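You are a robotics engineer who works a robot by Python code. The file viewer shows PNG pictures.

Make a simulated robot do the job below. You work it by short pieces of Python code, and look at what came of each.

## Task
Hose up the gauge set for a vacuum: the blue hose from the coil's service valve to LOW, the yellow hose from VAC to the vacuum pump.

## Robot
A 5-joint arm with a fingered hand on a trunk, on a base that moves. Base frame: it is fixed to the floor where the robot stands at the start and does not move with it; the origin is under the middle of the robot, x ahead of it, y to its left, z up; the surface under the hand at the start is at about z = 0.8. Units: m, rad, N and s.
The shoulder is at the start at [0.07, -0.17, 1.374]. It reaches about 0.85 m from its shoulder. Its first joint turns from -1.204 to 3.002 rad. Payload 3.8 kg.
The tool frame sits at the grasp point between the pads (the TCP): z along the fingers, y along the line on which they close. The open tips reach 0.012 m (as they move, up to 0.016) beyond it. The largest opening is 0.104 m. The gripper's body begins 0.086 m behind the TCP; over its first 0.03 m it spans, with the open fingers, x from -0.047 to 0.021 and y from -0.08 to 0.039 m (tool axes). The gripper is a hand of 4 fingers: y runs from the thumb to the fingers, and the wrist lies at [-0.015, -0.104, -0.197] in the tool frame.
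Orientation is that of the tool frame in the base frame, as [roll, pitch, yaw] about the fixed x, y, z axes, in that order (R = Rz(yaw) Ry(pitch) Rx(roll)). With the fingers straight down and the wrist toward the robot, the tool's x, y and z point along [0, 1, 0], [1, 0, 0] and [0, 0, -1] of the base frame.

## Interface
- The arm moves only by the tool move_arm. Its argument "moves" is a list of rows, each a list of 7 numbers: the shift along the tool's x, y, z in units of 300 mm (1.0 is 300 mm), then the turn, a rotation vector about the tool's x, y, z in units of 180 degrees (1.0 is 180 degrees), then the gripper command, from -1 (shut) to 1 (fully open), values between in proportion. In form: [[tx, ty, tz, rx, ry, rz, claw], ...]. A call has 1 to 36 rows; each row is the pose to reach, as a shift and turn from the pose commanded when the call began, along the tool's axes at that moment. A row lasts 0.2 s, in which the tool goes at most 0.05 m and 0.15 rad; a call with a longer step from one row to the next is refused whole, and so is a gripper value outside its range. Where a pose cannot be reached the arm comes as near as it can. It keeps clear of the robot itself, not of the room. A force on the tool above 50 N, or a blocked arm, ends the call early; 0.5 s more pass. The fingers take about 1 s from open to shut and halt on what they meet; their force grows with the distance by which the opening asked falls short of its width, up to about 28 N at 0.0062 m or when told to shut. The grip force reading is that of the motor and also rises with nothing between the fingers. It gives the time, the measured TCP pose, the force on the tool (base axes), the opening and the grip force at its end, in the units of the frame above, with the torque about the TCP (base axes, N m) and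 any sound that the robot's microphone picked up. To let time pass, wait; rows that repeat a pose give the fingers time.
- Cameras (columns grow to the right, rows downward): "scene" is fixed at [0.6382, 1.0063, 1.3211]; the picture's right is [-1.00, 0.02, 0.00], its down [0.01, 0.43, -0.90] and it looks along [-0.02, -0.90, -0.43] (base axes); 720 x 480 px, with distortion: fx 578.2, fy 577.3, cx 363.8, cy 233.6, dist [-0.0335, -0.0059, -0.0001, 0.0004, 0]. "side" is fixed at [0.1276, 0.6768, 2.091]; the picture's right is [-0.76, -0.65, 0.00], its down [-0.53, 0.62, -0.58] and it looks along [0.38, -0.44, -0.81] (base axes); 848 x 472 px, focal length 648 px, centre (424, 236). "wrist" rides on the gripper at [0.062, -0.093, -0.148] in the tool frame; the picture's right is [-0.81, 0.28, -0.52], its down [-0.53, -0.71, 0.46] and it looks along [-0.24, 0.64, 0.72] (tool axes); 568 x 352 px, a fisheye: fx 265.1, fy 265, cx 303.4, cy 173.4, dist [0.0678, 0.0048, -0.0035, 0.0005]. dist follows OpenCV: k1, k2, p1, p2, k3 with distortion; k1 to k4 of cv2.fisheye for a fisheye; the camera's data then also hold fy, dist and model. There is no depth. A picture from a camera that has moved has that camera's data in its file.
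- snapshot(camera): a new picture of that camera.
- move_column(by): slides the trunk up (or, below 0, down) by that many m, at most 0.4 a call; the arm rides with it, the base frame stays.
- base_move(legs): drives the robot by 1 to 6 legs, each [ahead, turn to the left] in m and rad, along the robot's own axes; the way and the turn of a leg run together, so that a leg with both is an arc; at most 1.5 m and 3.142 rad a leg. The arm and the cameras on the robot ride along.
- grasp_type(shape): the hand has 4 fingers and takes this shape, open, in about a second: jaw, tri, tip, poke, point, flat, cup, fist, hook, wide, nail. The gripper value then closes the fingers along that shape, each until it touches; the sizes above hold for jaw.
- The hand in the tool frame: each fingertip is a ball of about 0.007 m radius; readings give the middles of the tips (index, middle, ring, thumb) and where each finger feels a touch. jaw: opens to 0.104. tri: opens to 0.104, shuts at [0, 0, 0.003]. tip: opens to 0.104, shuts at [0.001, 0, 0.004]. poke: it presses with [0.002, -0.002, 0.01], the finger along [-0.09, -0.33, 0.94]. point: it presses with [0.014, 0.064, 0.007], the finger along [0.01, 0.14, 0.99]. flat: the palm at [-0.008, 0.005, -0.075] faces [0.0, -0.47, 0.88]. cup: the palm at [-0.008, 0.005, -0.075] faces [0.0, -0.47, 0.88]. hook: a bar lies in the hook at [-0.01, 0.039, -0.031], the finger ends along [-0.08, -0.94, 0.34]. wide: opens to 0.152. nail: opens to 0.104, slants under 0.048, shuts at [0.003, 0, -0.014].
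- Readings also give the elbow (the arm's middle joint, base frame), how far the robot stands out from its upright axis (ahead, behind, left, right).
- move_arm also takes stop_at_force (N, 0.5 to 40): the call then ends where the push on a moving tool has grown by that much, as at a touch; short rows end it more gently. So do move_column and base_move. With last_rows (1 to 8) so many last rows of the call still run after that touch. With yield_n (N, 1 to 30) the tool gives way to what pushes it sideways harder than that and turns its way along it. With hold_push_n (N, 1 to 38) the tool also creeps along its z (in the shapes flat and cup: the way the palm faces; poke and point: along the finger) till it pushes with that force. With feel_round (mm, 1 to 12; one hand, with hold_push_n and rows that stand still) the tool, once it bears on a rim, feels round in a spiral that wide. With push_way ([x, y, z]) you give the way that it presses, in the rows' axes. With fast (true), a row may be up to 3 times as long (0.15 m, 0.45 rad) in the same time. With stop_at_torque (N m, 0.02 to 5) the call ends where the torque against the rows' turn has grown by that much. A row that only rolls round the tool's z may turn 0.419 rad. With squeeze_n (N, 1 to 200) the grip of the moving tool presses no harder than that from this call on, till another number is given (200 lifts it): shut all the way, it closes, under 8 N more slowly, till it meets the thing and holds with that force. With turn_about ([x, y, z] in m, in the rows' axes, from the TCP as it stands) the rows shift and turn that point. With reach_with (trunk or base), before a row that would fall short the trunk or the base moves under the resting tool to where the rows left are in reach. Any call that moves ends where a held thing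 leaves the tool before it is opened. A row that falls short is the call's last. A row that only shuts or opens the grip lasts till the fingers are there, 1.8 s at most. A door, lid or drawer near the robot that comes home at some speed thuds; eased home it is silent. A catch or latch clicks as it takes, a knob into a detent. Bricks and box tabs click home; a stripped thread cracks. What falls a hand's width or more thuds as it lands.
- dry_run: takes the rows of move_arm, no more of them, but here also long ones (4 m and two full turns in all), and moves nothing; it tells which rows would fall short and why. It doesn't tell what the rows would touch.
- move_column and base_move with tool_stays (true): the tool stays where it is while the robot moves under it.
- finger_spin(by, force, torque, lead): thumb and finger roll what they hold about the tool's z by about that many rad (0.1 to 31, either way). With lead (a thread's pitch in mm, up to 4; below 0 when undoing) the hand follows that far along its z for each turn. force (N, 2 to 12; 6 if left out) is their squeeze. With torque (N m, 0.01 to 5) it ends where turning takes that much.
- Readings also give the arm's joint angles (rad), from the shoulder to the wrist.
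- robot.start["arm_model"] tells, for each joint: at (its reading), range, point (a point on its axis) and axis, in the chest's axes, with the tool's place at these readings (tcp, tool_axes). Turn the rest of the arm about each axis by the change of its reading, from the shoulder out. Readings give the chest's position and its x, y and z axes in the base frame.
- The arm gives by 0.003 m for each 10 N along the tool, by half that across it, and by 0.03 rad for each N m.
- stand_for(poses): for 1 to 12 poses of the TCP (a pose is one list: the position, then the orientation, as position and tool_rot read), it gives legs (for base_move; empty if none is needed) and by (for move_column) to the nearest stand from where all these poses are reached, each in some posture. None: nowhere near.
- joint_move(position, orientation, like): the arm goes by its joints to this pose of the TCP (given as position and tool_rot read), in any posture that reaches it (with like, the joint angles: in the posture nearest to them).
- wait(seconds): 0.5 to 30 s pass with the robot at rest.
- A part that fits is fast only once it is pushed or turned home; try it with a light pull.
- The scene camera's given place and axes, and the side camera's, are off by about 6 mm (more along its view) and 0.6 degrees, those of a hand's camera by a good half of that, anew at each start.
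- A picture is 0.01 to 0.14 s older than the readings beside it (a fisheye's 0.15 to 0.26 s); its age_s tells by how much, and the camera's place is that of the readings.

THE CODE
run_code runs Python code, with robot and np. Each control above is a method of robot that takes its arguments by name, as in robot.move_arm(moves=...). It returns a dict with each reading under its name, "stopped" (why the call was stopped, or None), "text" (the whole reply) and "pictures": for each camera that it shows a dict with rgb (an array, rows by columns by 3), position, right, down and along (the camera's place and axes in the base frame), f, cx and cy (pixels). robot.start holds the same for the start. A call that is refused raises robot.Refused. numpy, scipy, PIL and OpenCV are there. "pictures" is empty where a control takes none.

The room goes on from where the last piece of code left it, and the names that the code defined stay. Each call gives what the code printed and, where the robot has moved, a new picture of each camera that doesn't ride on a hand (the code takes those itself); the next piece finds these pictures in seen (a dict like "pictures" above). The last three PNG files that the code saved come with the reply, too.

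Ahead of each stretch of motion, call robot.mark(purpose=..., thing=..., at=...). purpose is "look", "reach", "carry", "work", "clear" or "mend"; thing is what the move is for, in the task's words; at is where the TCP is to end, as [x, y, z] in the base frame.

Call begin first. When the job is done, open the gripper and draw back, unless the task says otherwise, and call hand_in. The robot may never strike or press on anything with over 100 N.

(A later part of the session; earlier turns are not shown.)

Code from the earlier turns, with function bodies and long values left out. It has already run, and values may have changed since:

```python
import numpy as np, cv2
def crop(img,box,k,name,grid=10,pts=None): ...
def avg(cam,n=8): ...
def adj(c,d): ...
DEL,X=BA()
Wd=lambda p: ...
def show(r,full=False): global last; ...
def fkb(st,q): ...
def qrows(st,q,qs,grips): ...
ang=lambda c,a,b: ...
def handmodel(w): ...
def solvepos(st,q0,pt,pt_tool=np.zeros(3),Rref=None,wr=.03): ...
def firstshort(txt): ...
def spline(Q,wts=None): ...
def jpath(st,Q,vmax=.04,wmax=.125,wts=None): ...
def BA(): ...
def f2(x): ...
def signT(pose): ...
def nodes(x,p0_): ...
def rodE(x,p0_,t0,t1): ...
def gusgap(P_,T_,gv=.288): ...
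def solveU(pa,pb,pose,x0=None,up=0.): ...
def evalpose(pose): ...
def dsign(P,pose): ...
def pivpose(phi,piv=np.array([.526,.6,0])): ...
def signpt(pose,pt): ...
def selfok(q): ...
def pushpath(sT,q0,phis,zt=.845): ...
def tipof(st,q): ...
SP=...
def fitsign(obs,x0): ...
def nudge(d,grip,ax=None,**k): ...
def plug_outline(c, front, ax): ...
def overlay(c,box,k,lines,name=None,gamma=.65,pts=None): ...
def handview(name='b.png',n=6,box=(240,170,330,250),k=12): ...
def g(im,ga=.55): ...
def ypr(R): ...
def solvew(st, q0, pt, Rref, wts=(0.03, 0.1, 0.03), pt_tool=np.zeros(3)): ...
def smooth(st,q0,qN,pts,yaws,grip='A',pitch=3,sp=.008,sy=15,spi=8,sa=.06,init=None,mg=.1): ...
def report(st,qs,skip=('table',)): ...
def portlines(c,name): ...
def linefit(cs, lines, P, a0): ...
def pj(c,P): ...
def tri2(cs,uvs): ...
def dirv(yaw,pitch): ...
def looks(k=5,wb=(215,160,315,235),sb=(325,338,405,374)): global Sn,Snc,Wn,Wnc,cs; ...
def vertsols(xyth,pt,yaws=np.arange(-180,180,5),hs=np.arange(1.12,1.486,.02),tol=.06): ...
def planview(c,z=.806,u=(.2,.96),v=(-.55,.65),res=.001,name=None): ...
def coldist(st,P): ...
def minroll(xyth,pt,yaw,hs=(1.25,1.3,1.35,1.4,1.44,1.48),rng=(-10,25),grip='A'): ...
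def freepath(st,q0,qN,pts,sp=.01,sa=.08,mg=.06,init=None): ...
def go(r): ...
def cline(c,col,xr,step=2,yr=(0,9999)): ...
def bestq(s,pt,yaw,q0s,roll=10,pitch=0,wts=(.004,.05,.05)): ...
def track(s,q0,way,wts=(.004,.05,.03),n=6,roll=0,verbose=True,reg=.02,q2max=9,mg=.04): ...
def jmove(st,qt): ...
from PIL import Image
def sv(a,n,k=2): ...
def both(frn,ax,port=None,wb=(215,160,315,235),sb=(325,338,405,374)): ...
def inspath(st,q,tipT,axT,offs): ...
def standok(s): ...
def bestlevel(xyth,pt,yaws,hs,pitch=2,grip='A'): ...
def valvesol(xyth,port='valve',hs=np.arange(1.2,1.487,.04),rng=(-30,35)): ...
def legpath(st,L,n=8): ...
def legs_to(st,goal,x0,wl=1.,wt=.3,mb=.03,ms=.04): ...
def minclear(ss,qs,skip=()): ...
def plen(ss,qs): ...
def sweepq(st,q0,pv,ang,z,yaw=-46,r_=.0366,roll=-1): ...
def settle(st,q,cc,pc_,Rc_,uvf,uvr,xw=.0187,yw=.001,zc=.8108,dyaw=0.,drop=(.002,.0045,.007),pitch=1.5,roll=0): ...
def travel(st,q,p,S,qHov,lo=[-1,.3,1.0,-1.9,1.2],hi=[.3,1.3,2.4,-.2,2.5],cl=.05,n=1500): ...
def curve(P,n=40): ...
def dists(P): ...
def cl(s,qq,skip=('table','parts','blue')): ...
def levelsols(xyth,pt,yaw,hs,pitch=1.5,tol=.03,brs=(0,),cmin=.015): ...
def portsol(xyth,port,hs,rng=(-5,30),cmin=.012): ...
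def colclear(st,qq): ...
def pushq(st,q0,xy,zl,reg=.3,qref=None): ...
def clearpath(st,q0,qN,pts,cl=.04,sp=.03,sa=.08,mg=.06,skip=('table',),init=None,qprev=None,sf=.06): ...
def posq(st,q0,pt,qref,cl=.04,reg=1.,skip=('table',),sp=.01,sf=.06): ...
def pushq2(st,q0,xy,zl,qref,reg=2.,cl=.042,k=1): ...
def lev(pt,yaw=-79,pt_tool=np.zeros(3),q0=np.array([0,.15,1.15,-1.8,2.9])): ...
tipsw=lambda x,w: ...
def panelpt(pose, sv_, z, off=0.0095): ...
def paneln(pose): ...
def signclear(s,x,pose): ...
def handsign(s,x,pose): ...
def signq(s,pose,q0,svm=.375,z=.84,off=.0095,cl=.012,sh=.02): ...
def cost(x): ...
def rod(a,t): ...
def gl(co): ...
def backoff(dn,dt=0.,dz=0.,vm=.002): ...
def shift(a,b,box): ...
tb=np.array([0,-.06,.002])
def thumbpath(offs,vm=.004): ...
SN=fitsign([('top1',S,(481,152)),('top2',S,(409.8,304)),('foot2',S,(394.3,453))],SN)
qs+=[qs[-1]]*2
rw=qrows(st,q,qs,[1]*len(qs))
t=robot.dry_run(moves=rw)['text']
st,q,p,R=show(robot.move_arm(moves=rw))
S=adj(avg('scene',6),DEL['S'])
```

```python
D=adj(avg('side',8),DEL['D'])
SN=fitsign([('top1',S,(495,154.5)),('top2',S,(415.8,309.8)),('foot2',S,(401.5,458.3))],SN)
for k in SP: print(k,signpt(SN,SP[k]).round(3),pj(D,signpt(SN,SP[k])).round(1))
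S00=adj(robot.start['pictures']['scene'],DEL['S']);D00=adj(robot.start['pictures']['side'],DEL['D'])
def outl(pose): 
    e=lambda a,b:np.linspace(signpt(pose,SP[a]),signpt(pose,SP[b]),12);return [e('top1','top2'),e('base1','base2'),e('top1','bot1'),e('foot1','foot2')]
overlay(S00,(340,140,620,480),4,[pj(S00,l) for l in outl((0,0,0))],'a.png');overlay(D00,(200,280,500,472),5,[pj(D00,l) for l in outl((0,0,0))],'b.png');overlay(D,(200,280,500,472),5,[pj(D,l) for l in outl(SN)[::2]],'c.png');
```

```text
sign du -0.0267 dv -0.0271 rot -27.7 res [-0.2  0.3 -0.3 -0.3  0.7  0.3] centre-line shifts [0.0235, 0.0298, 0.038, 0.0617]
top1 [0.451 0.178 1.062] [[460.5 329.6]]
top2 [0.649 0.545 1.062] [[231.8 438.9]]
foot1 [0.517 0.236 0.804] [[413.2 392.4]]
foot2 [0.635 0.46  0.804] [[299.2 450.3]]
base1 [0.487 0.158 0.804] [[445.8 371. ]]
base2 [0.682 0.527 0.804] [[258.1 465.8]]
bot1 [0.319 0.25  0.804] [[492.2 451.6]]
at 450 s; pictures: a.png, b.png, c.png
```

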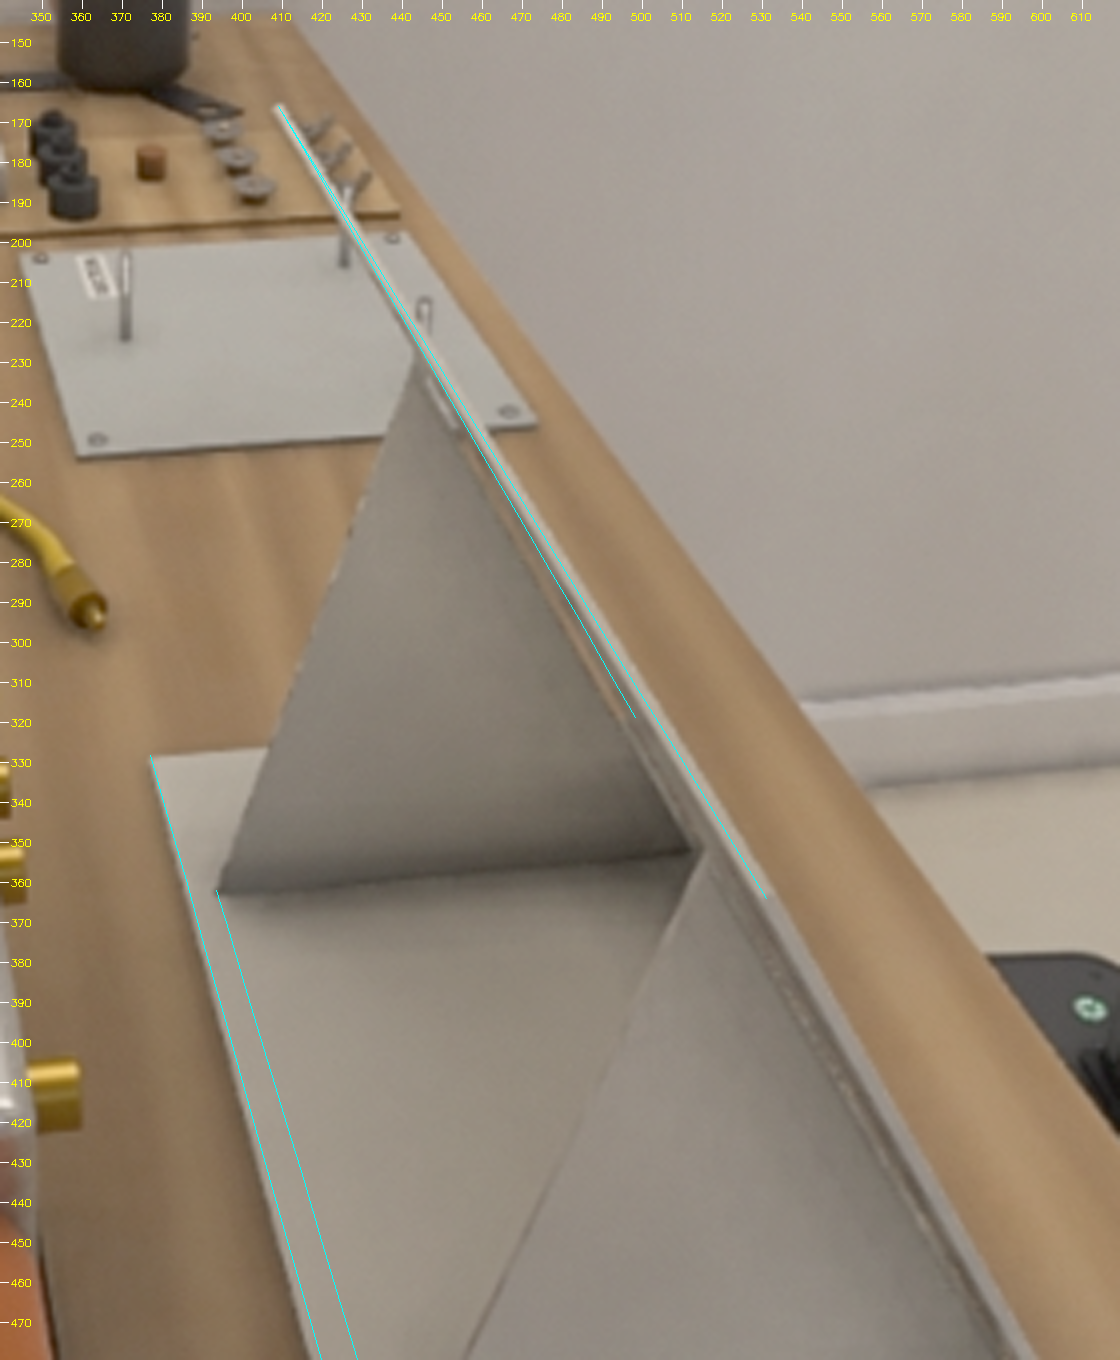

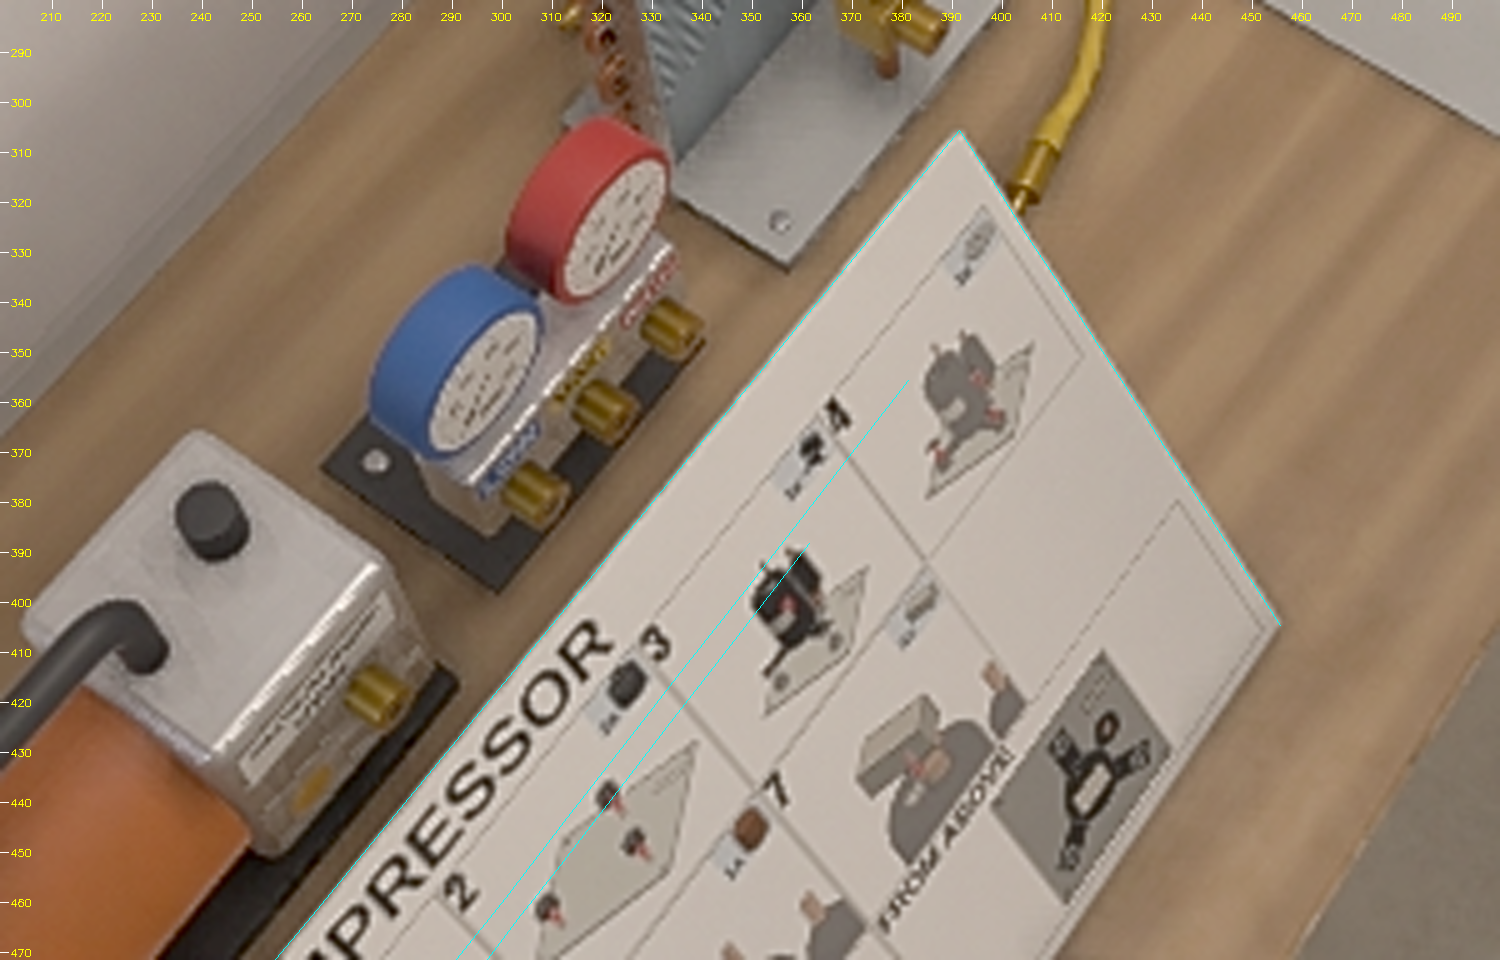

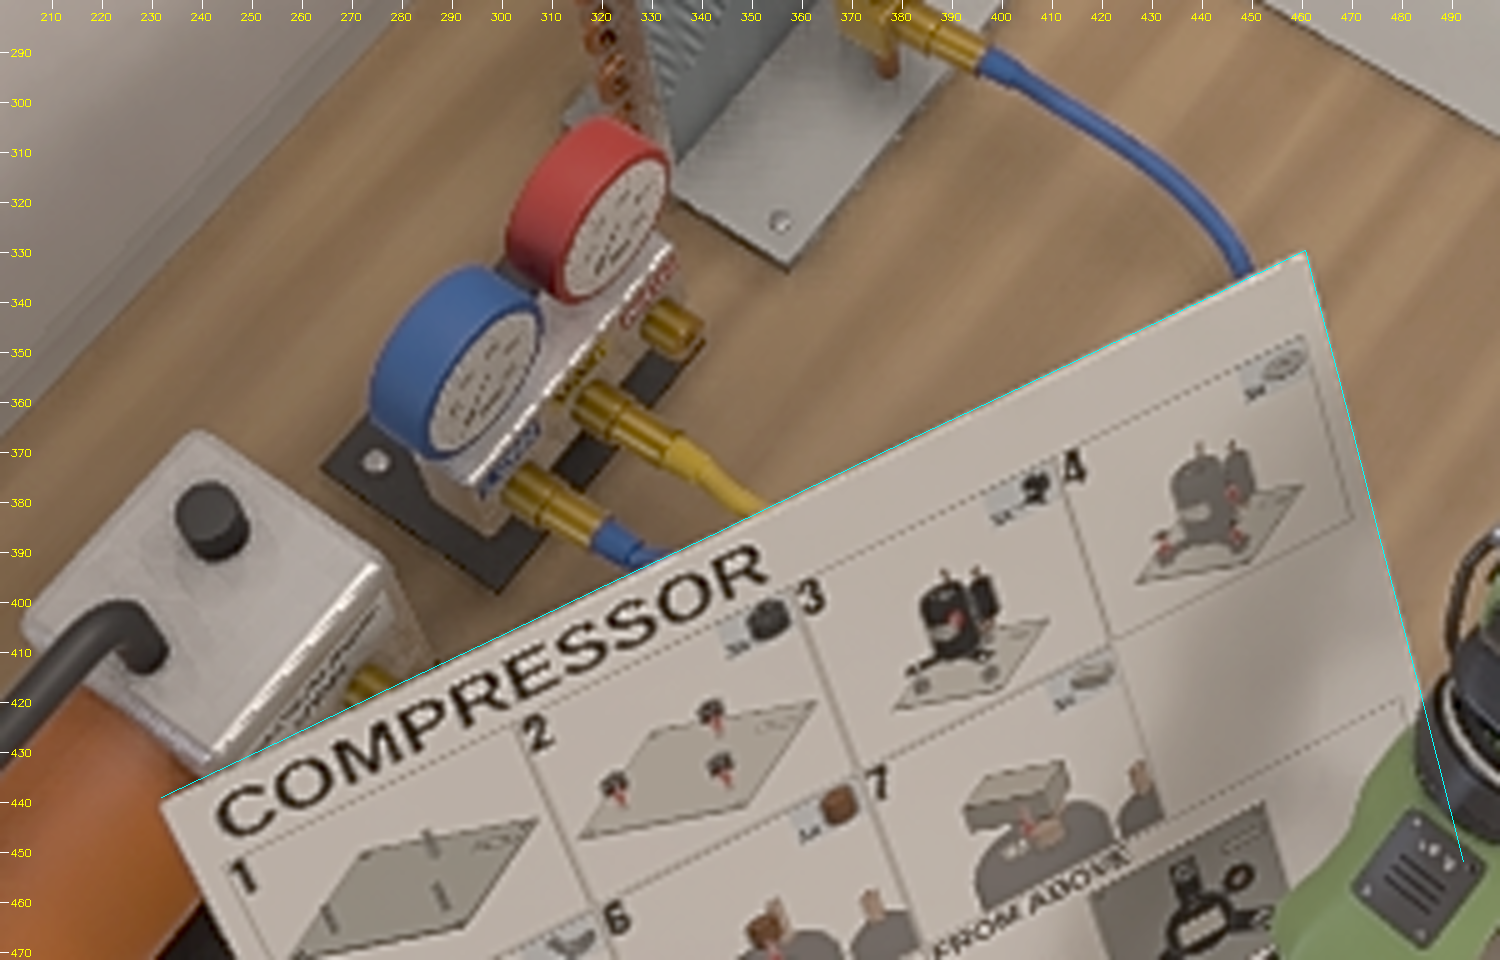

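```python
SIGN=SN
qF=posq(st,q,np.array([.27,.39,.98]),q+np.array([0,0,.45,-.2,0]),cl=.08,reg=3,sp=.02,sf=.1)
qs=jpath(st,[q,qF],vmax=.03,wmax=.12);report(st,qs);print([round(colclear(st,x),3) for x in qs])
rw=qrows(st,q,qs,[1]*len(qs));t=robot.dry_run(moves=rw)['text'];assert 'every row' in t,t
robot.mark(purpose='clear',thing='gauge set and hoses',at=[float(v) for v in Wd(fkb(st,qF)[0])])
S1=S;st,q,p,R=go(robot.move_arm(moves=rw))
S=adj(avg('scene',8),DEL['S']);D=adj(avg('side',6),DEL['D'])
for box in[(480,150,530,240),(415,270,470,380)]: print('sign since last',shift(S1,S,box))
for nm,box in[('gauges',(296,236,326,335)),('coil',(240,185,282,325)),('pump',(240,355,345,440)),('parts',(315,165,400,200)),('compressor',(335,85,400,165))]: print(nm,'since start',shift(S00,S,box))
crop(g(S['rgb'],.6),(300,235,440,430),6,'a.png');crop(g(D['rgb'],.7),(250,255,420,440),6,'b.png');
```

```text
[-0.49  0.11  1.72 -0.61 -0.11] [0.32  0.327 0.847] [176.  -9.  -2.] self 0.08 {'sign': 0.022, 'gus0': 0.063}
[-0.5   0.12  1.79 -0.62 -0.07] [0.318 0.337 0.867] [174.  -8.   1.] self 0.09 {'sign': 0.038, 'gus0': 0.065}
[-0.52  0.12  1.86 -0.63 -0.01] [0.316 0.348 0.889] [172.  -7.   4.] self 0.09 {'sign': 0.055, 'gus0': 0.072}
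[-0.53  0.12  1.93 -0.64  0.04] [0.314 0.358 0.912] [170.  -5.   6.] self 0.09 {'sign': 0.073}
[-0.54  0.13  2.   -0.66  0.09] [0.311 0.366 0.936] [168.  -3.   9.] self 0.09 {}
[-0.56  0.13  2.07 -0.67  0.14] [0.308 0.374 0.959] [167.  -0.  11.] self 0.09 {}
[-0.57  0.13  2.12 -0.68  0.17] [0.305 0.379 0.979] [165.   1.  13.] self 0.10 {}
[-0.57  0.13  2.15 -0.68  0.19] [0.304 0.381 0.986] [165.   2.  14.] self 0.10 {}
[0.053, 0.053, 0.054, 0.055, 0.055, 0.056, 0.056, 0.056]
t 453.9 stopped None | base [0.0516 0.083 ] hd 77.8 h 1.4806 q [-0.564  0.131  2.142 -0.691  0.19 ]
  tcp [0.3052 0.3833 0.9851] x [-0.9655  0.2579  0.035 ] y [0.2586 0.9354 0.241 ] F [-0.2641  0.332  -0.5   ] M [ 0.0275 -0.0233 -0.04  ] w 0.0945 gf 0.1
   fingertips: [[0.0061, 0.0593, 0.0035], [-0.0112, 0.0586, 0.0045], [-0.0276, 0.0603, -0.0001], [0.0002, -0.0592, 0.0013]]
   joints allow a turn about the tool's z of: [0.0, 0.0]
   stops so far: 1
sign since last [-0.44 -0.28]
sign since last [-0.01 -0.  ]
gauges since start [-0.01 -0.03]
coil since start [ 0.03 -0.14]
pump since start [-0.02  0.04]
parts since start [-0.   -0.01]
compressor since start [-0.01 -0.11]
at 456 s; pictures: scene, side, a.png, b.png
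```

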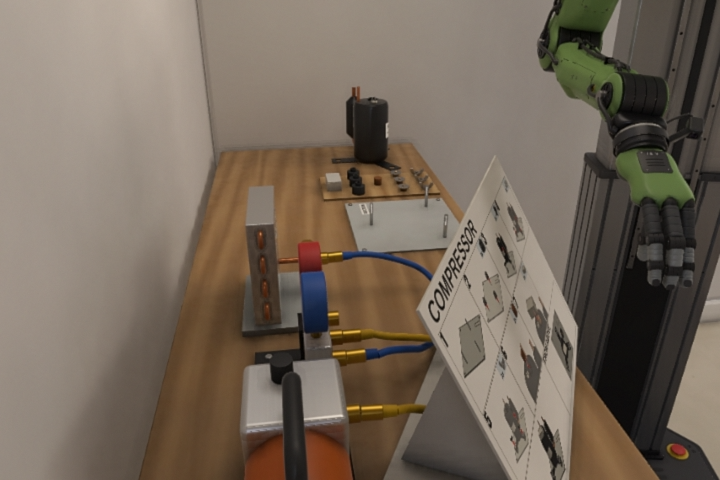

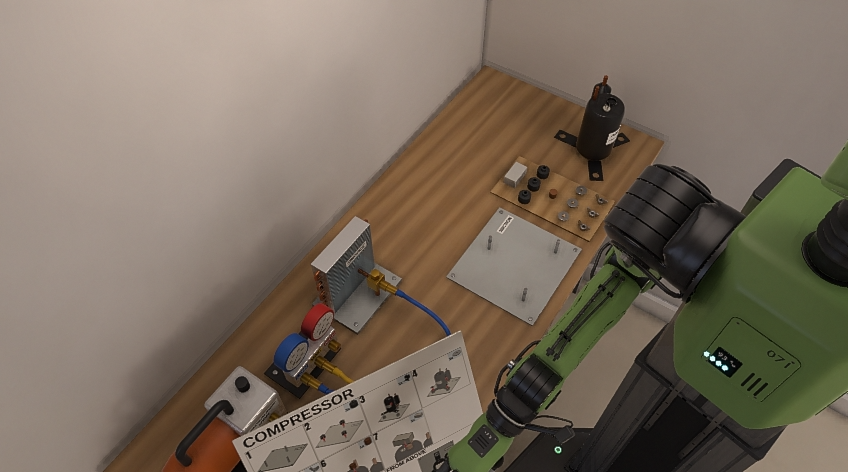

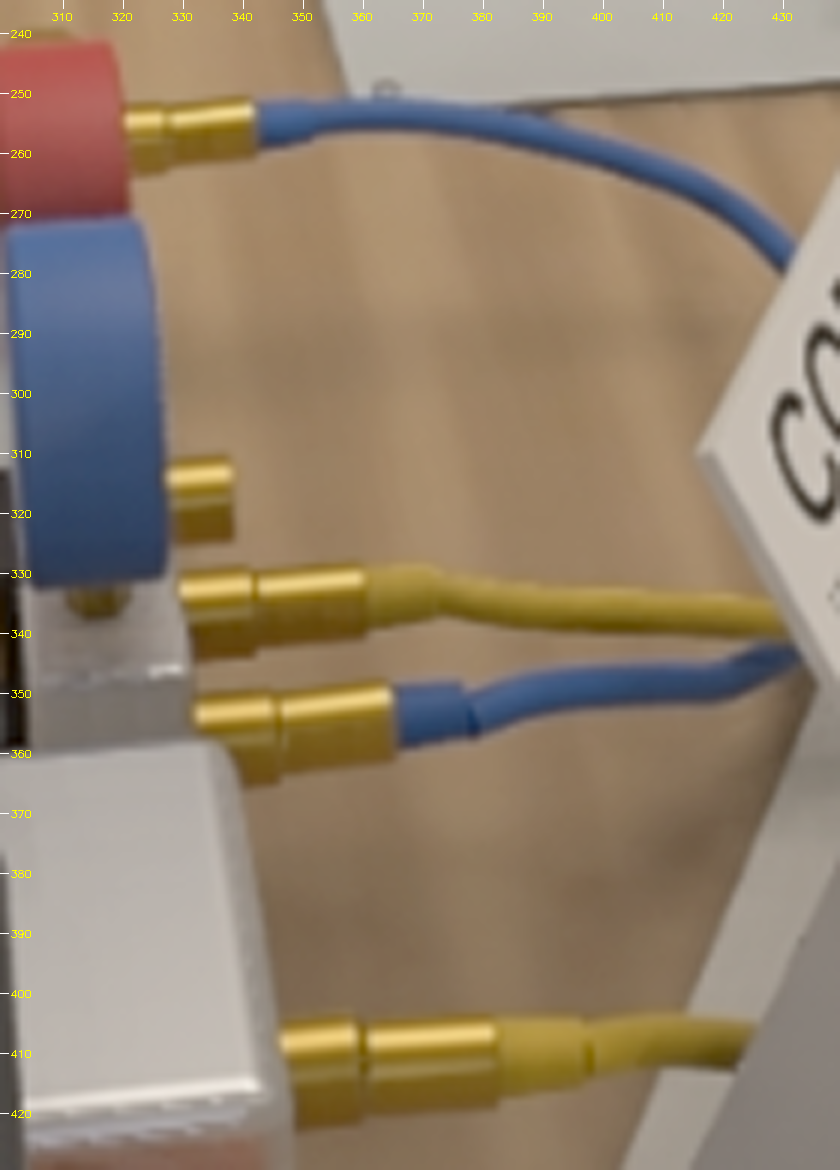

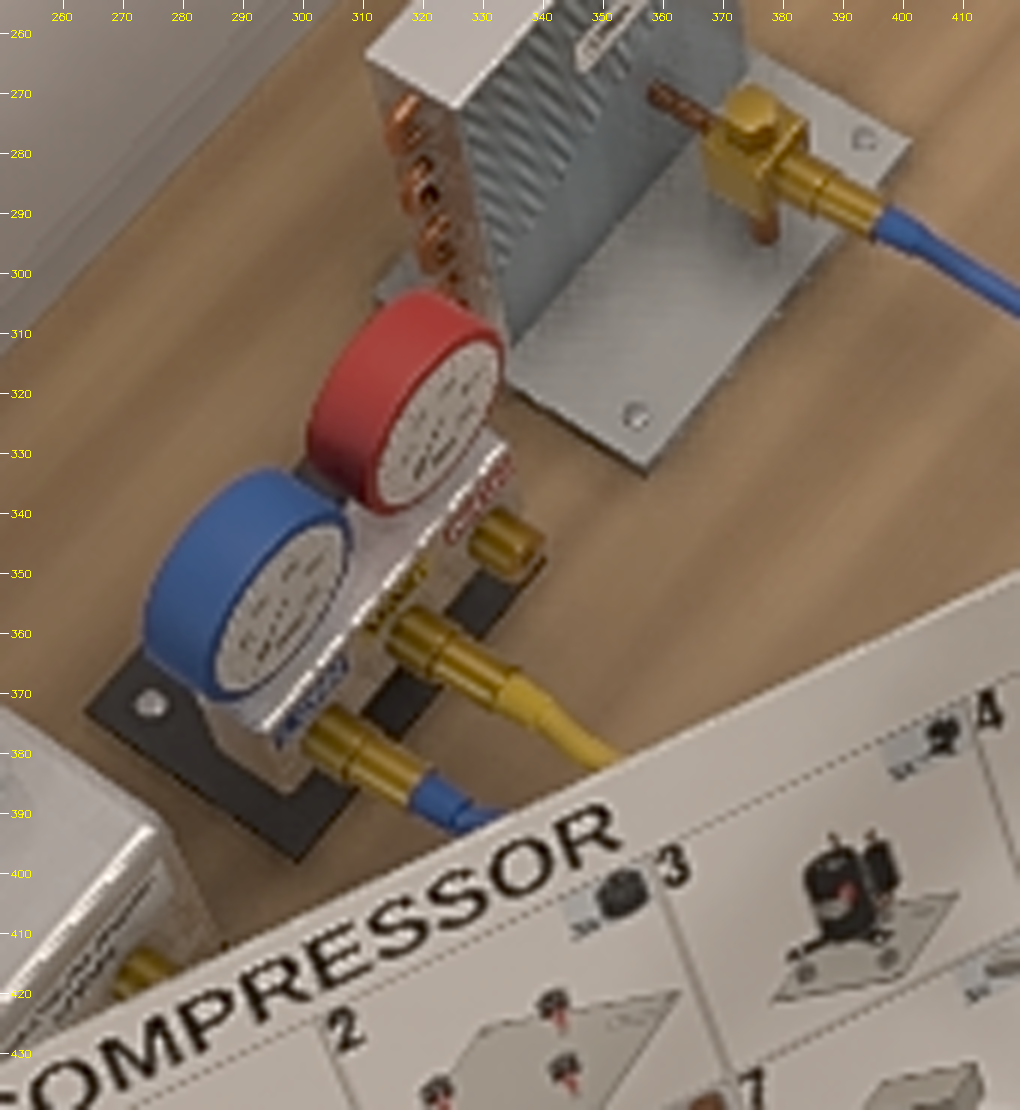

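```python
a=np.hstack([crop(g(x['rgb'],.7),(475,145,515,185),12,None) for x in(S1,S)]);b=np.hstack([crop(g(x['rgb'],.7),(400,290,440,330),12,None) for x in(S1,S)])
Image.fromarray(np.vstack([a,b])).save('a.png')
```

```text
at 456 s; pictures: a.png
```

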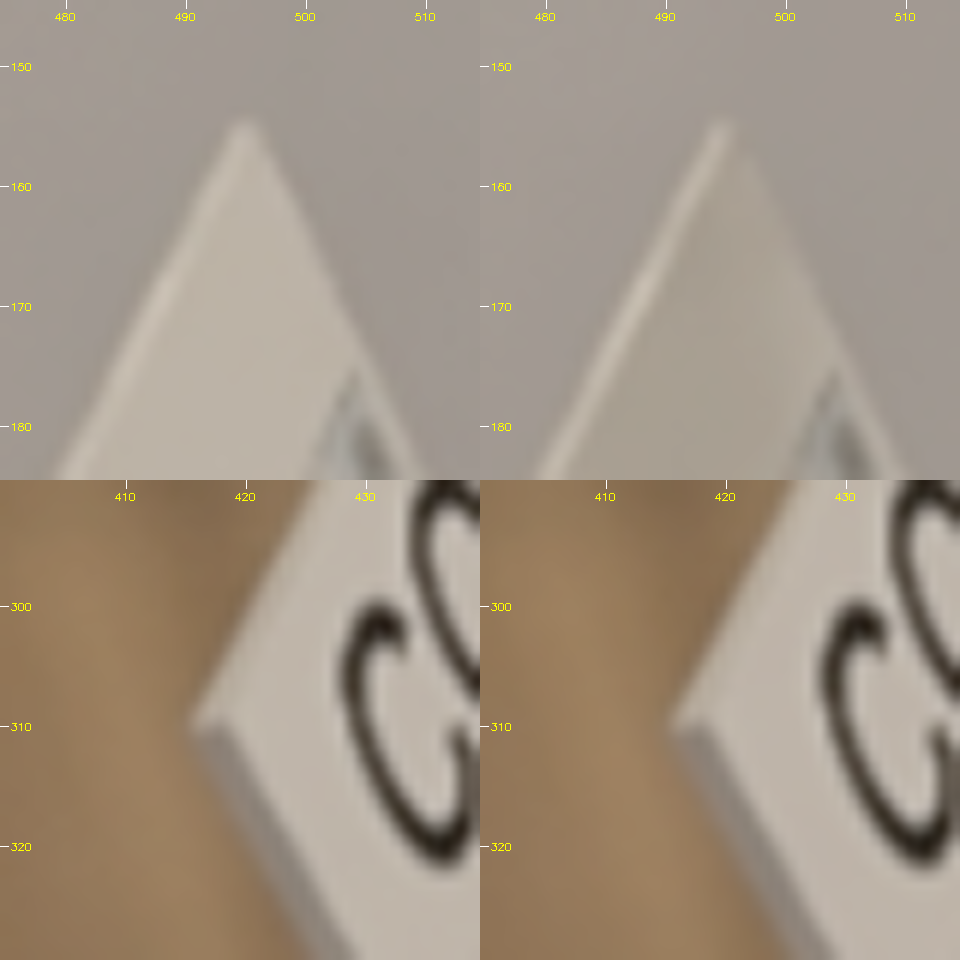

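Request:
hand_in()

```text
Handed in.
```

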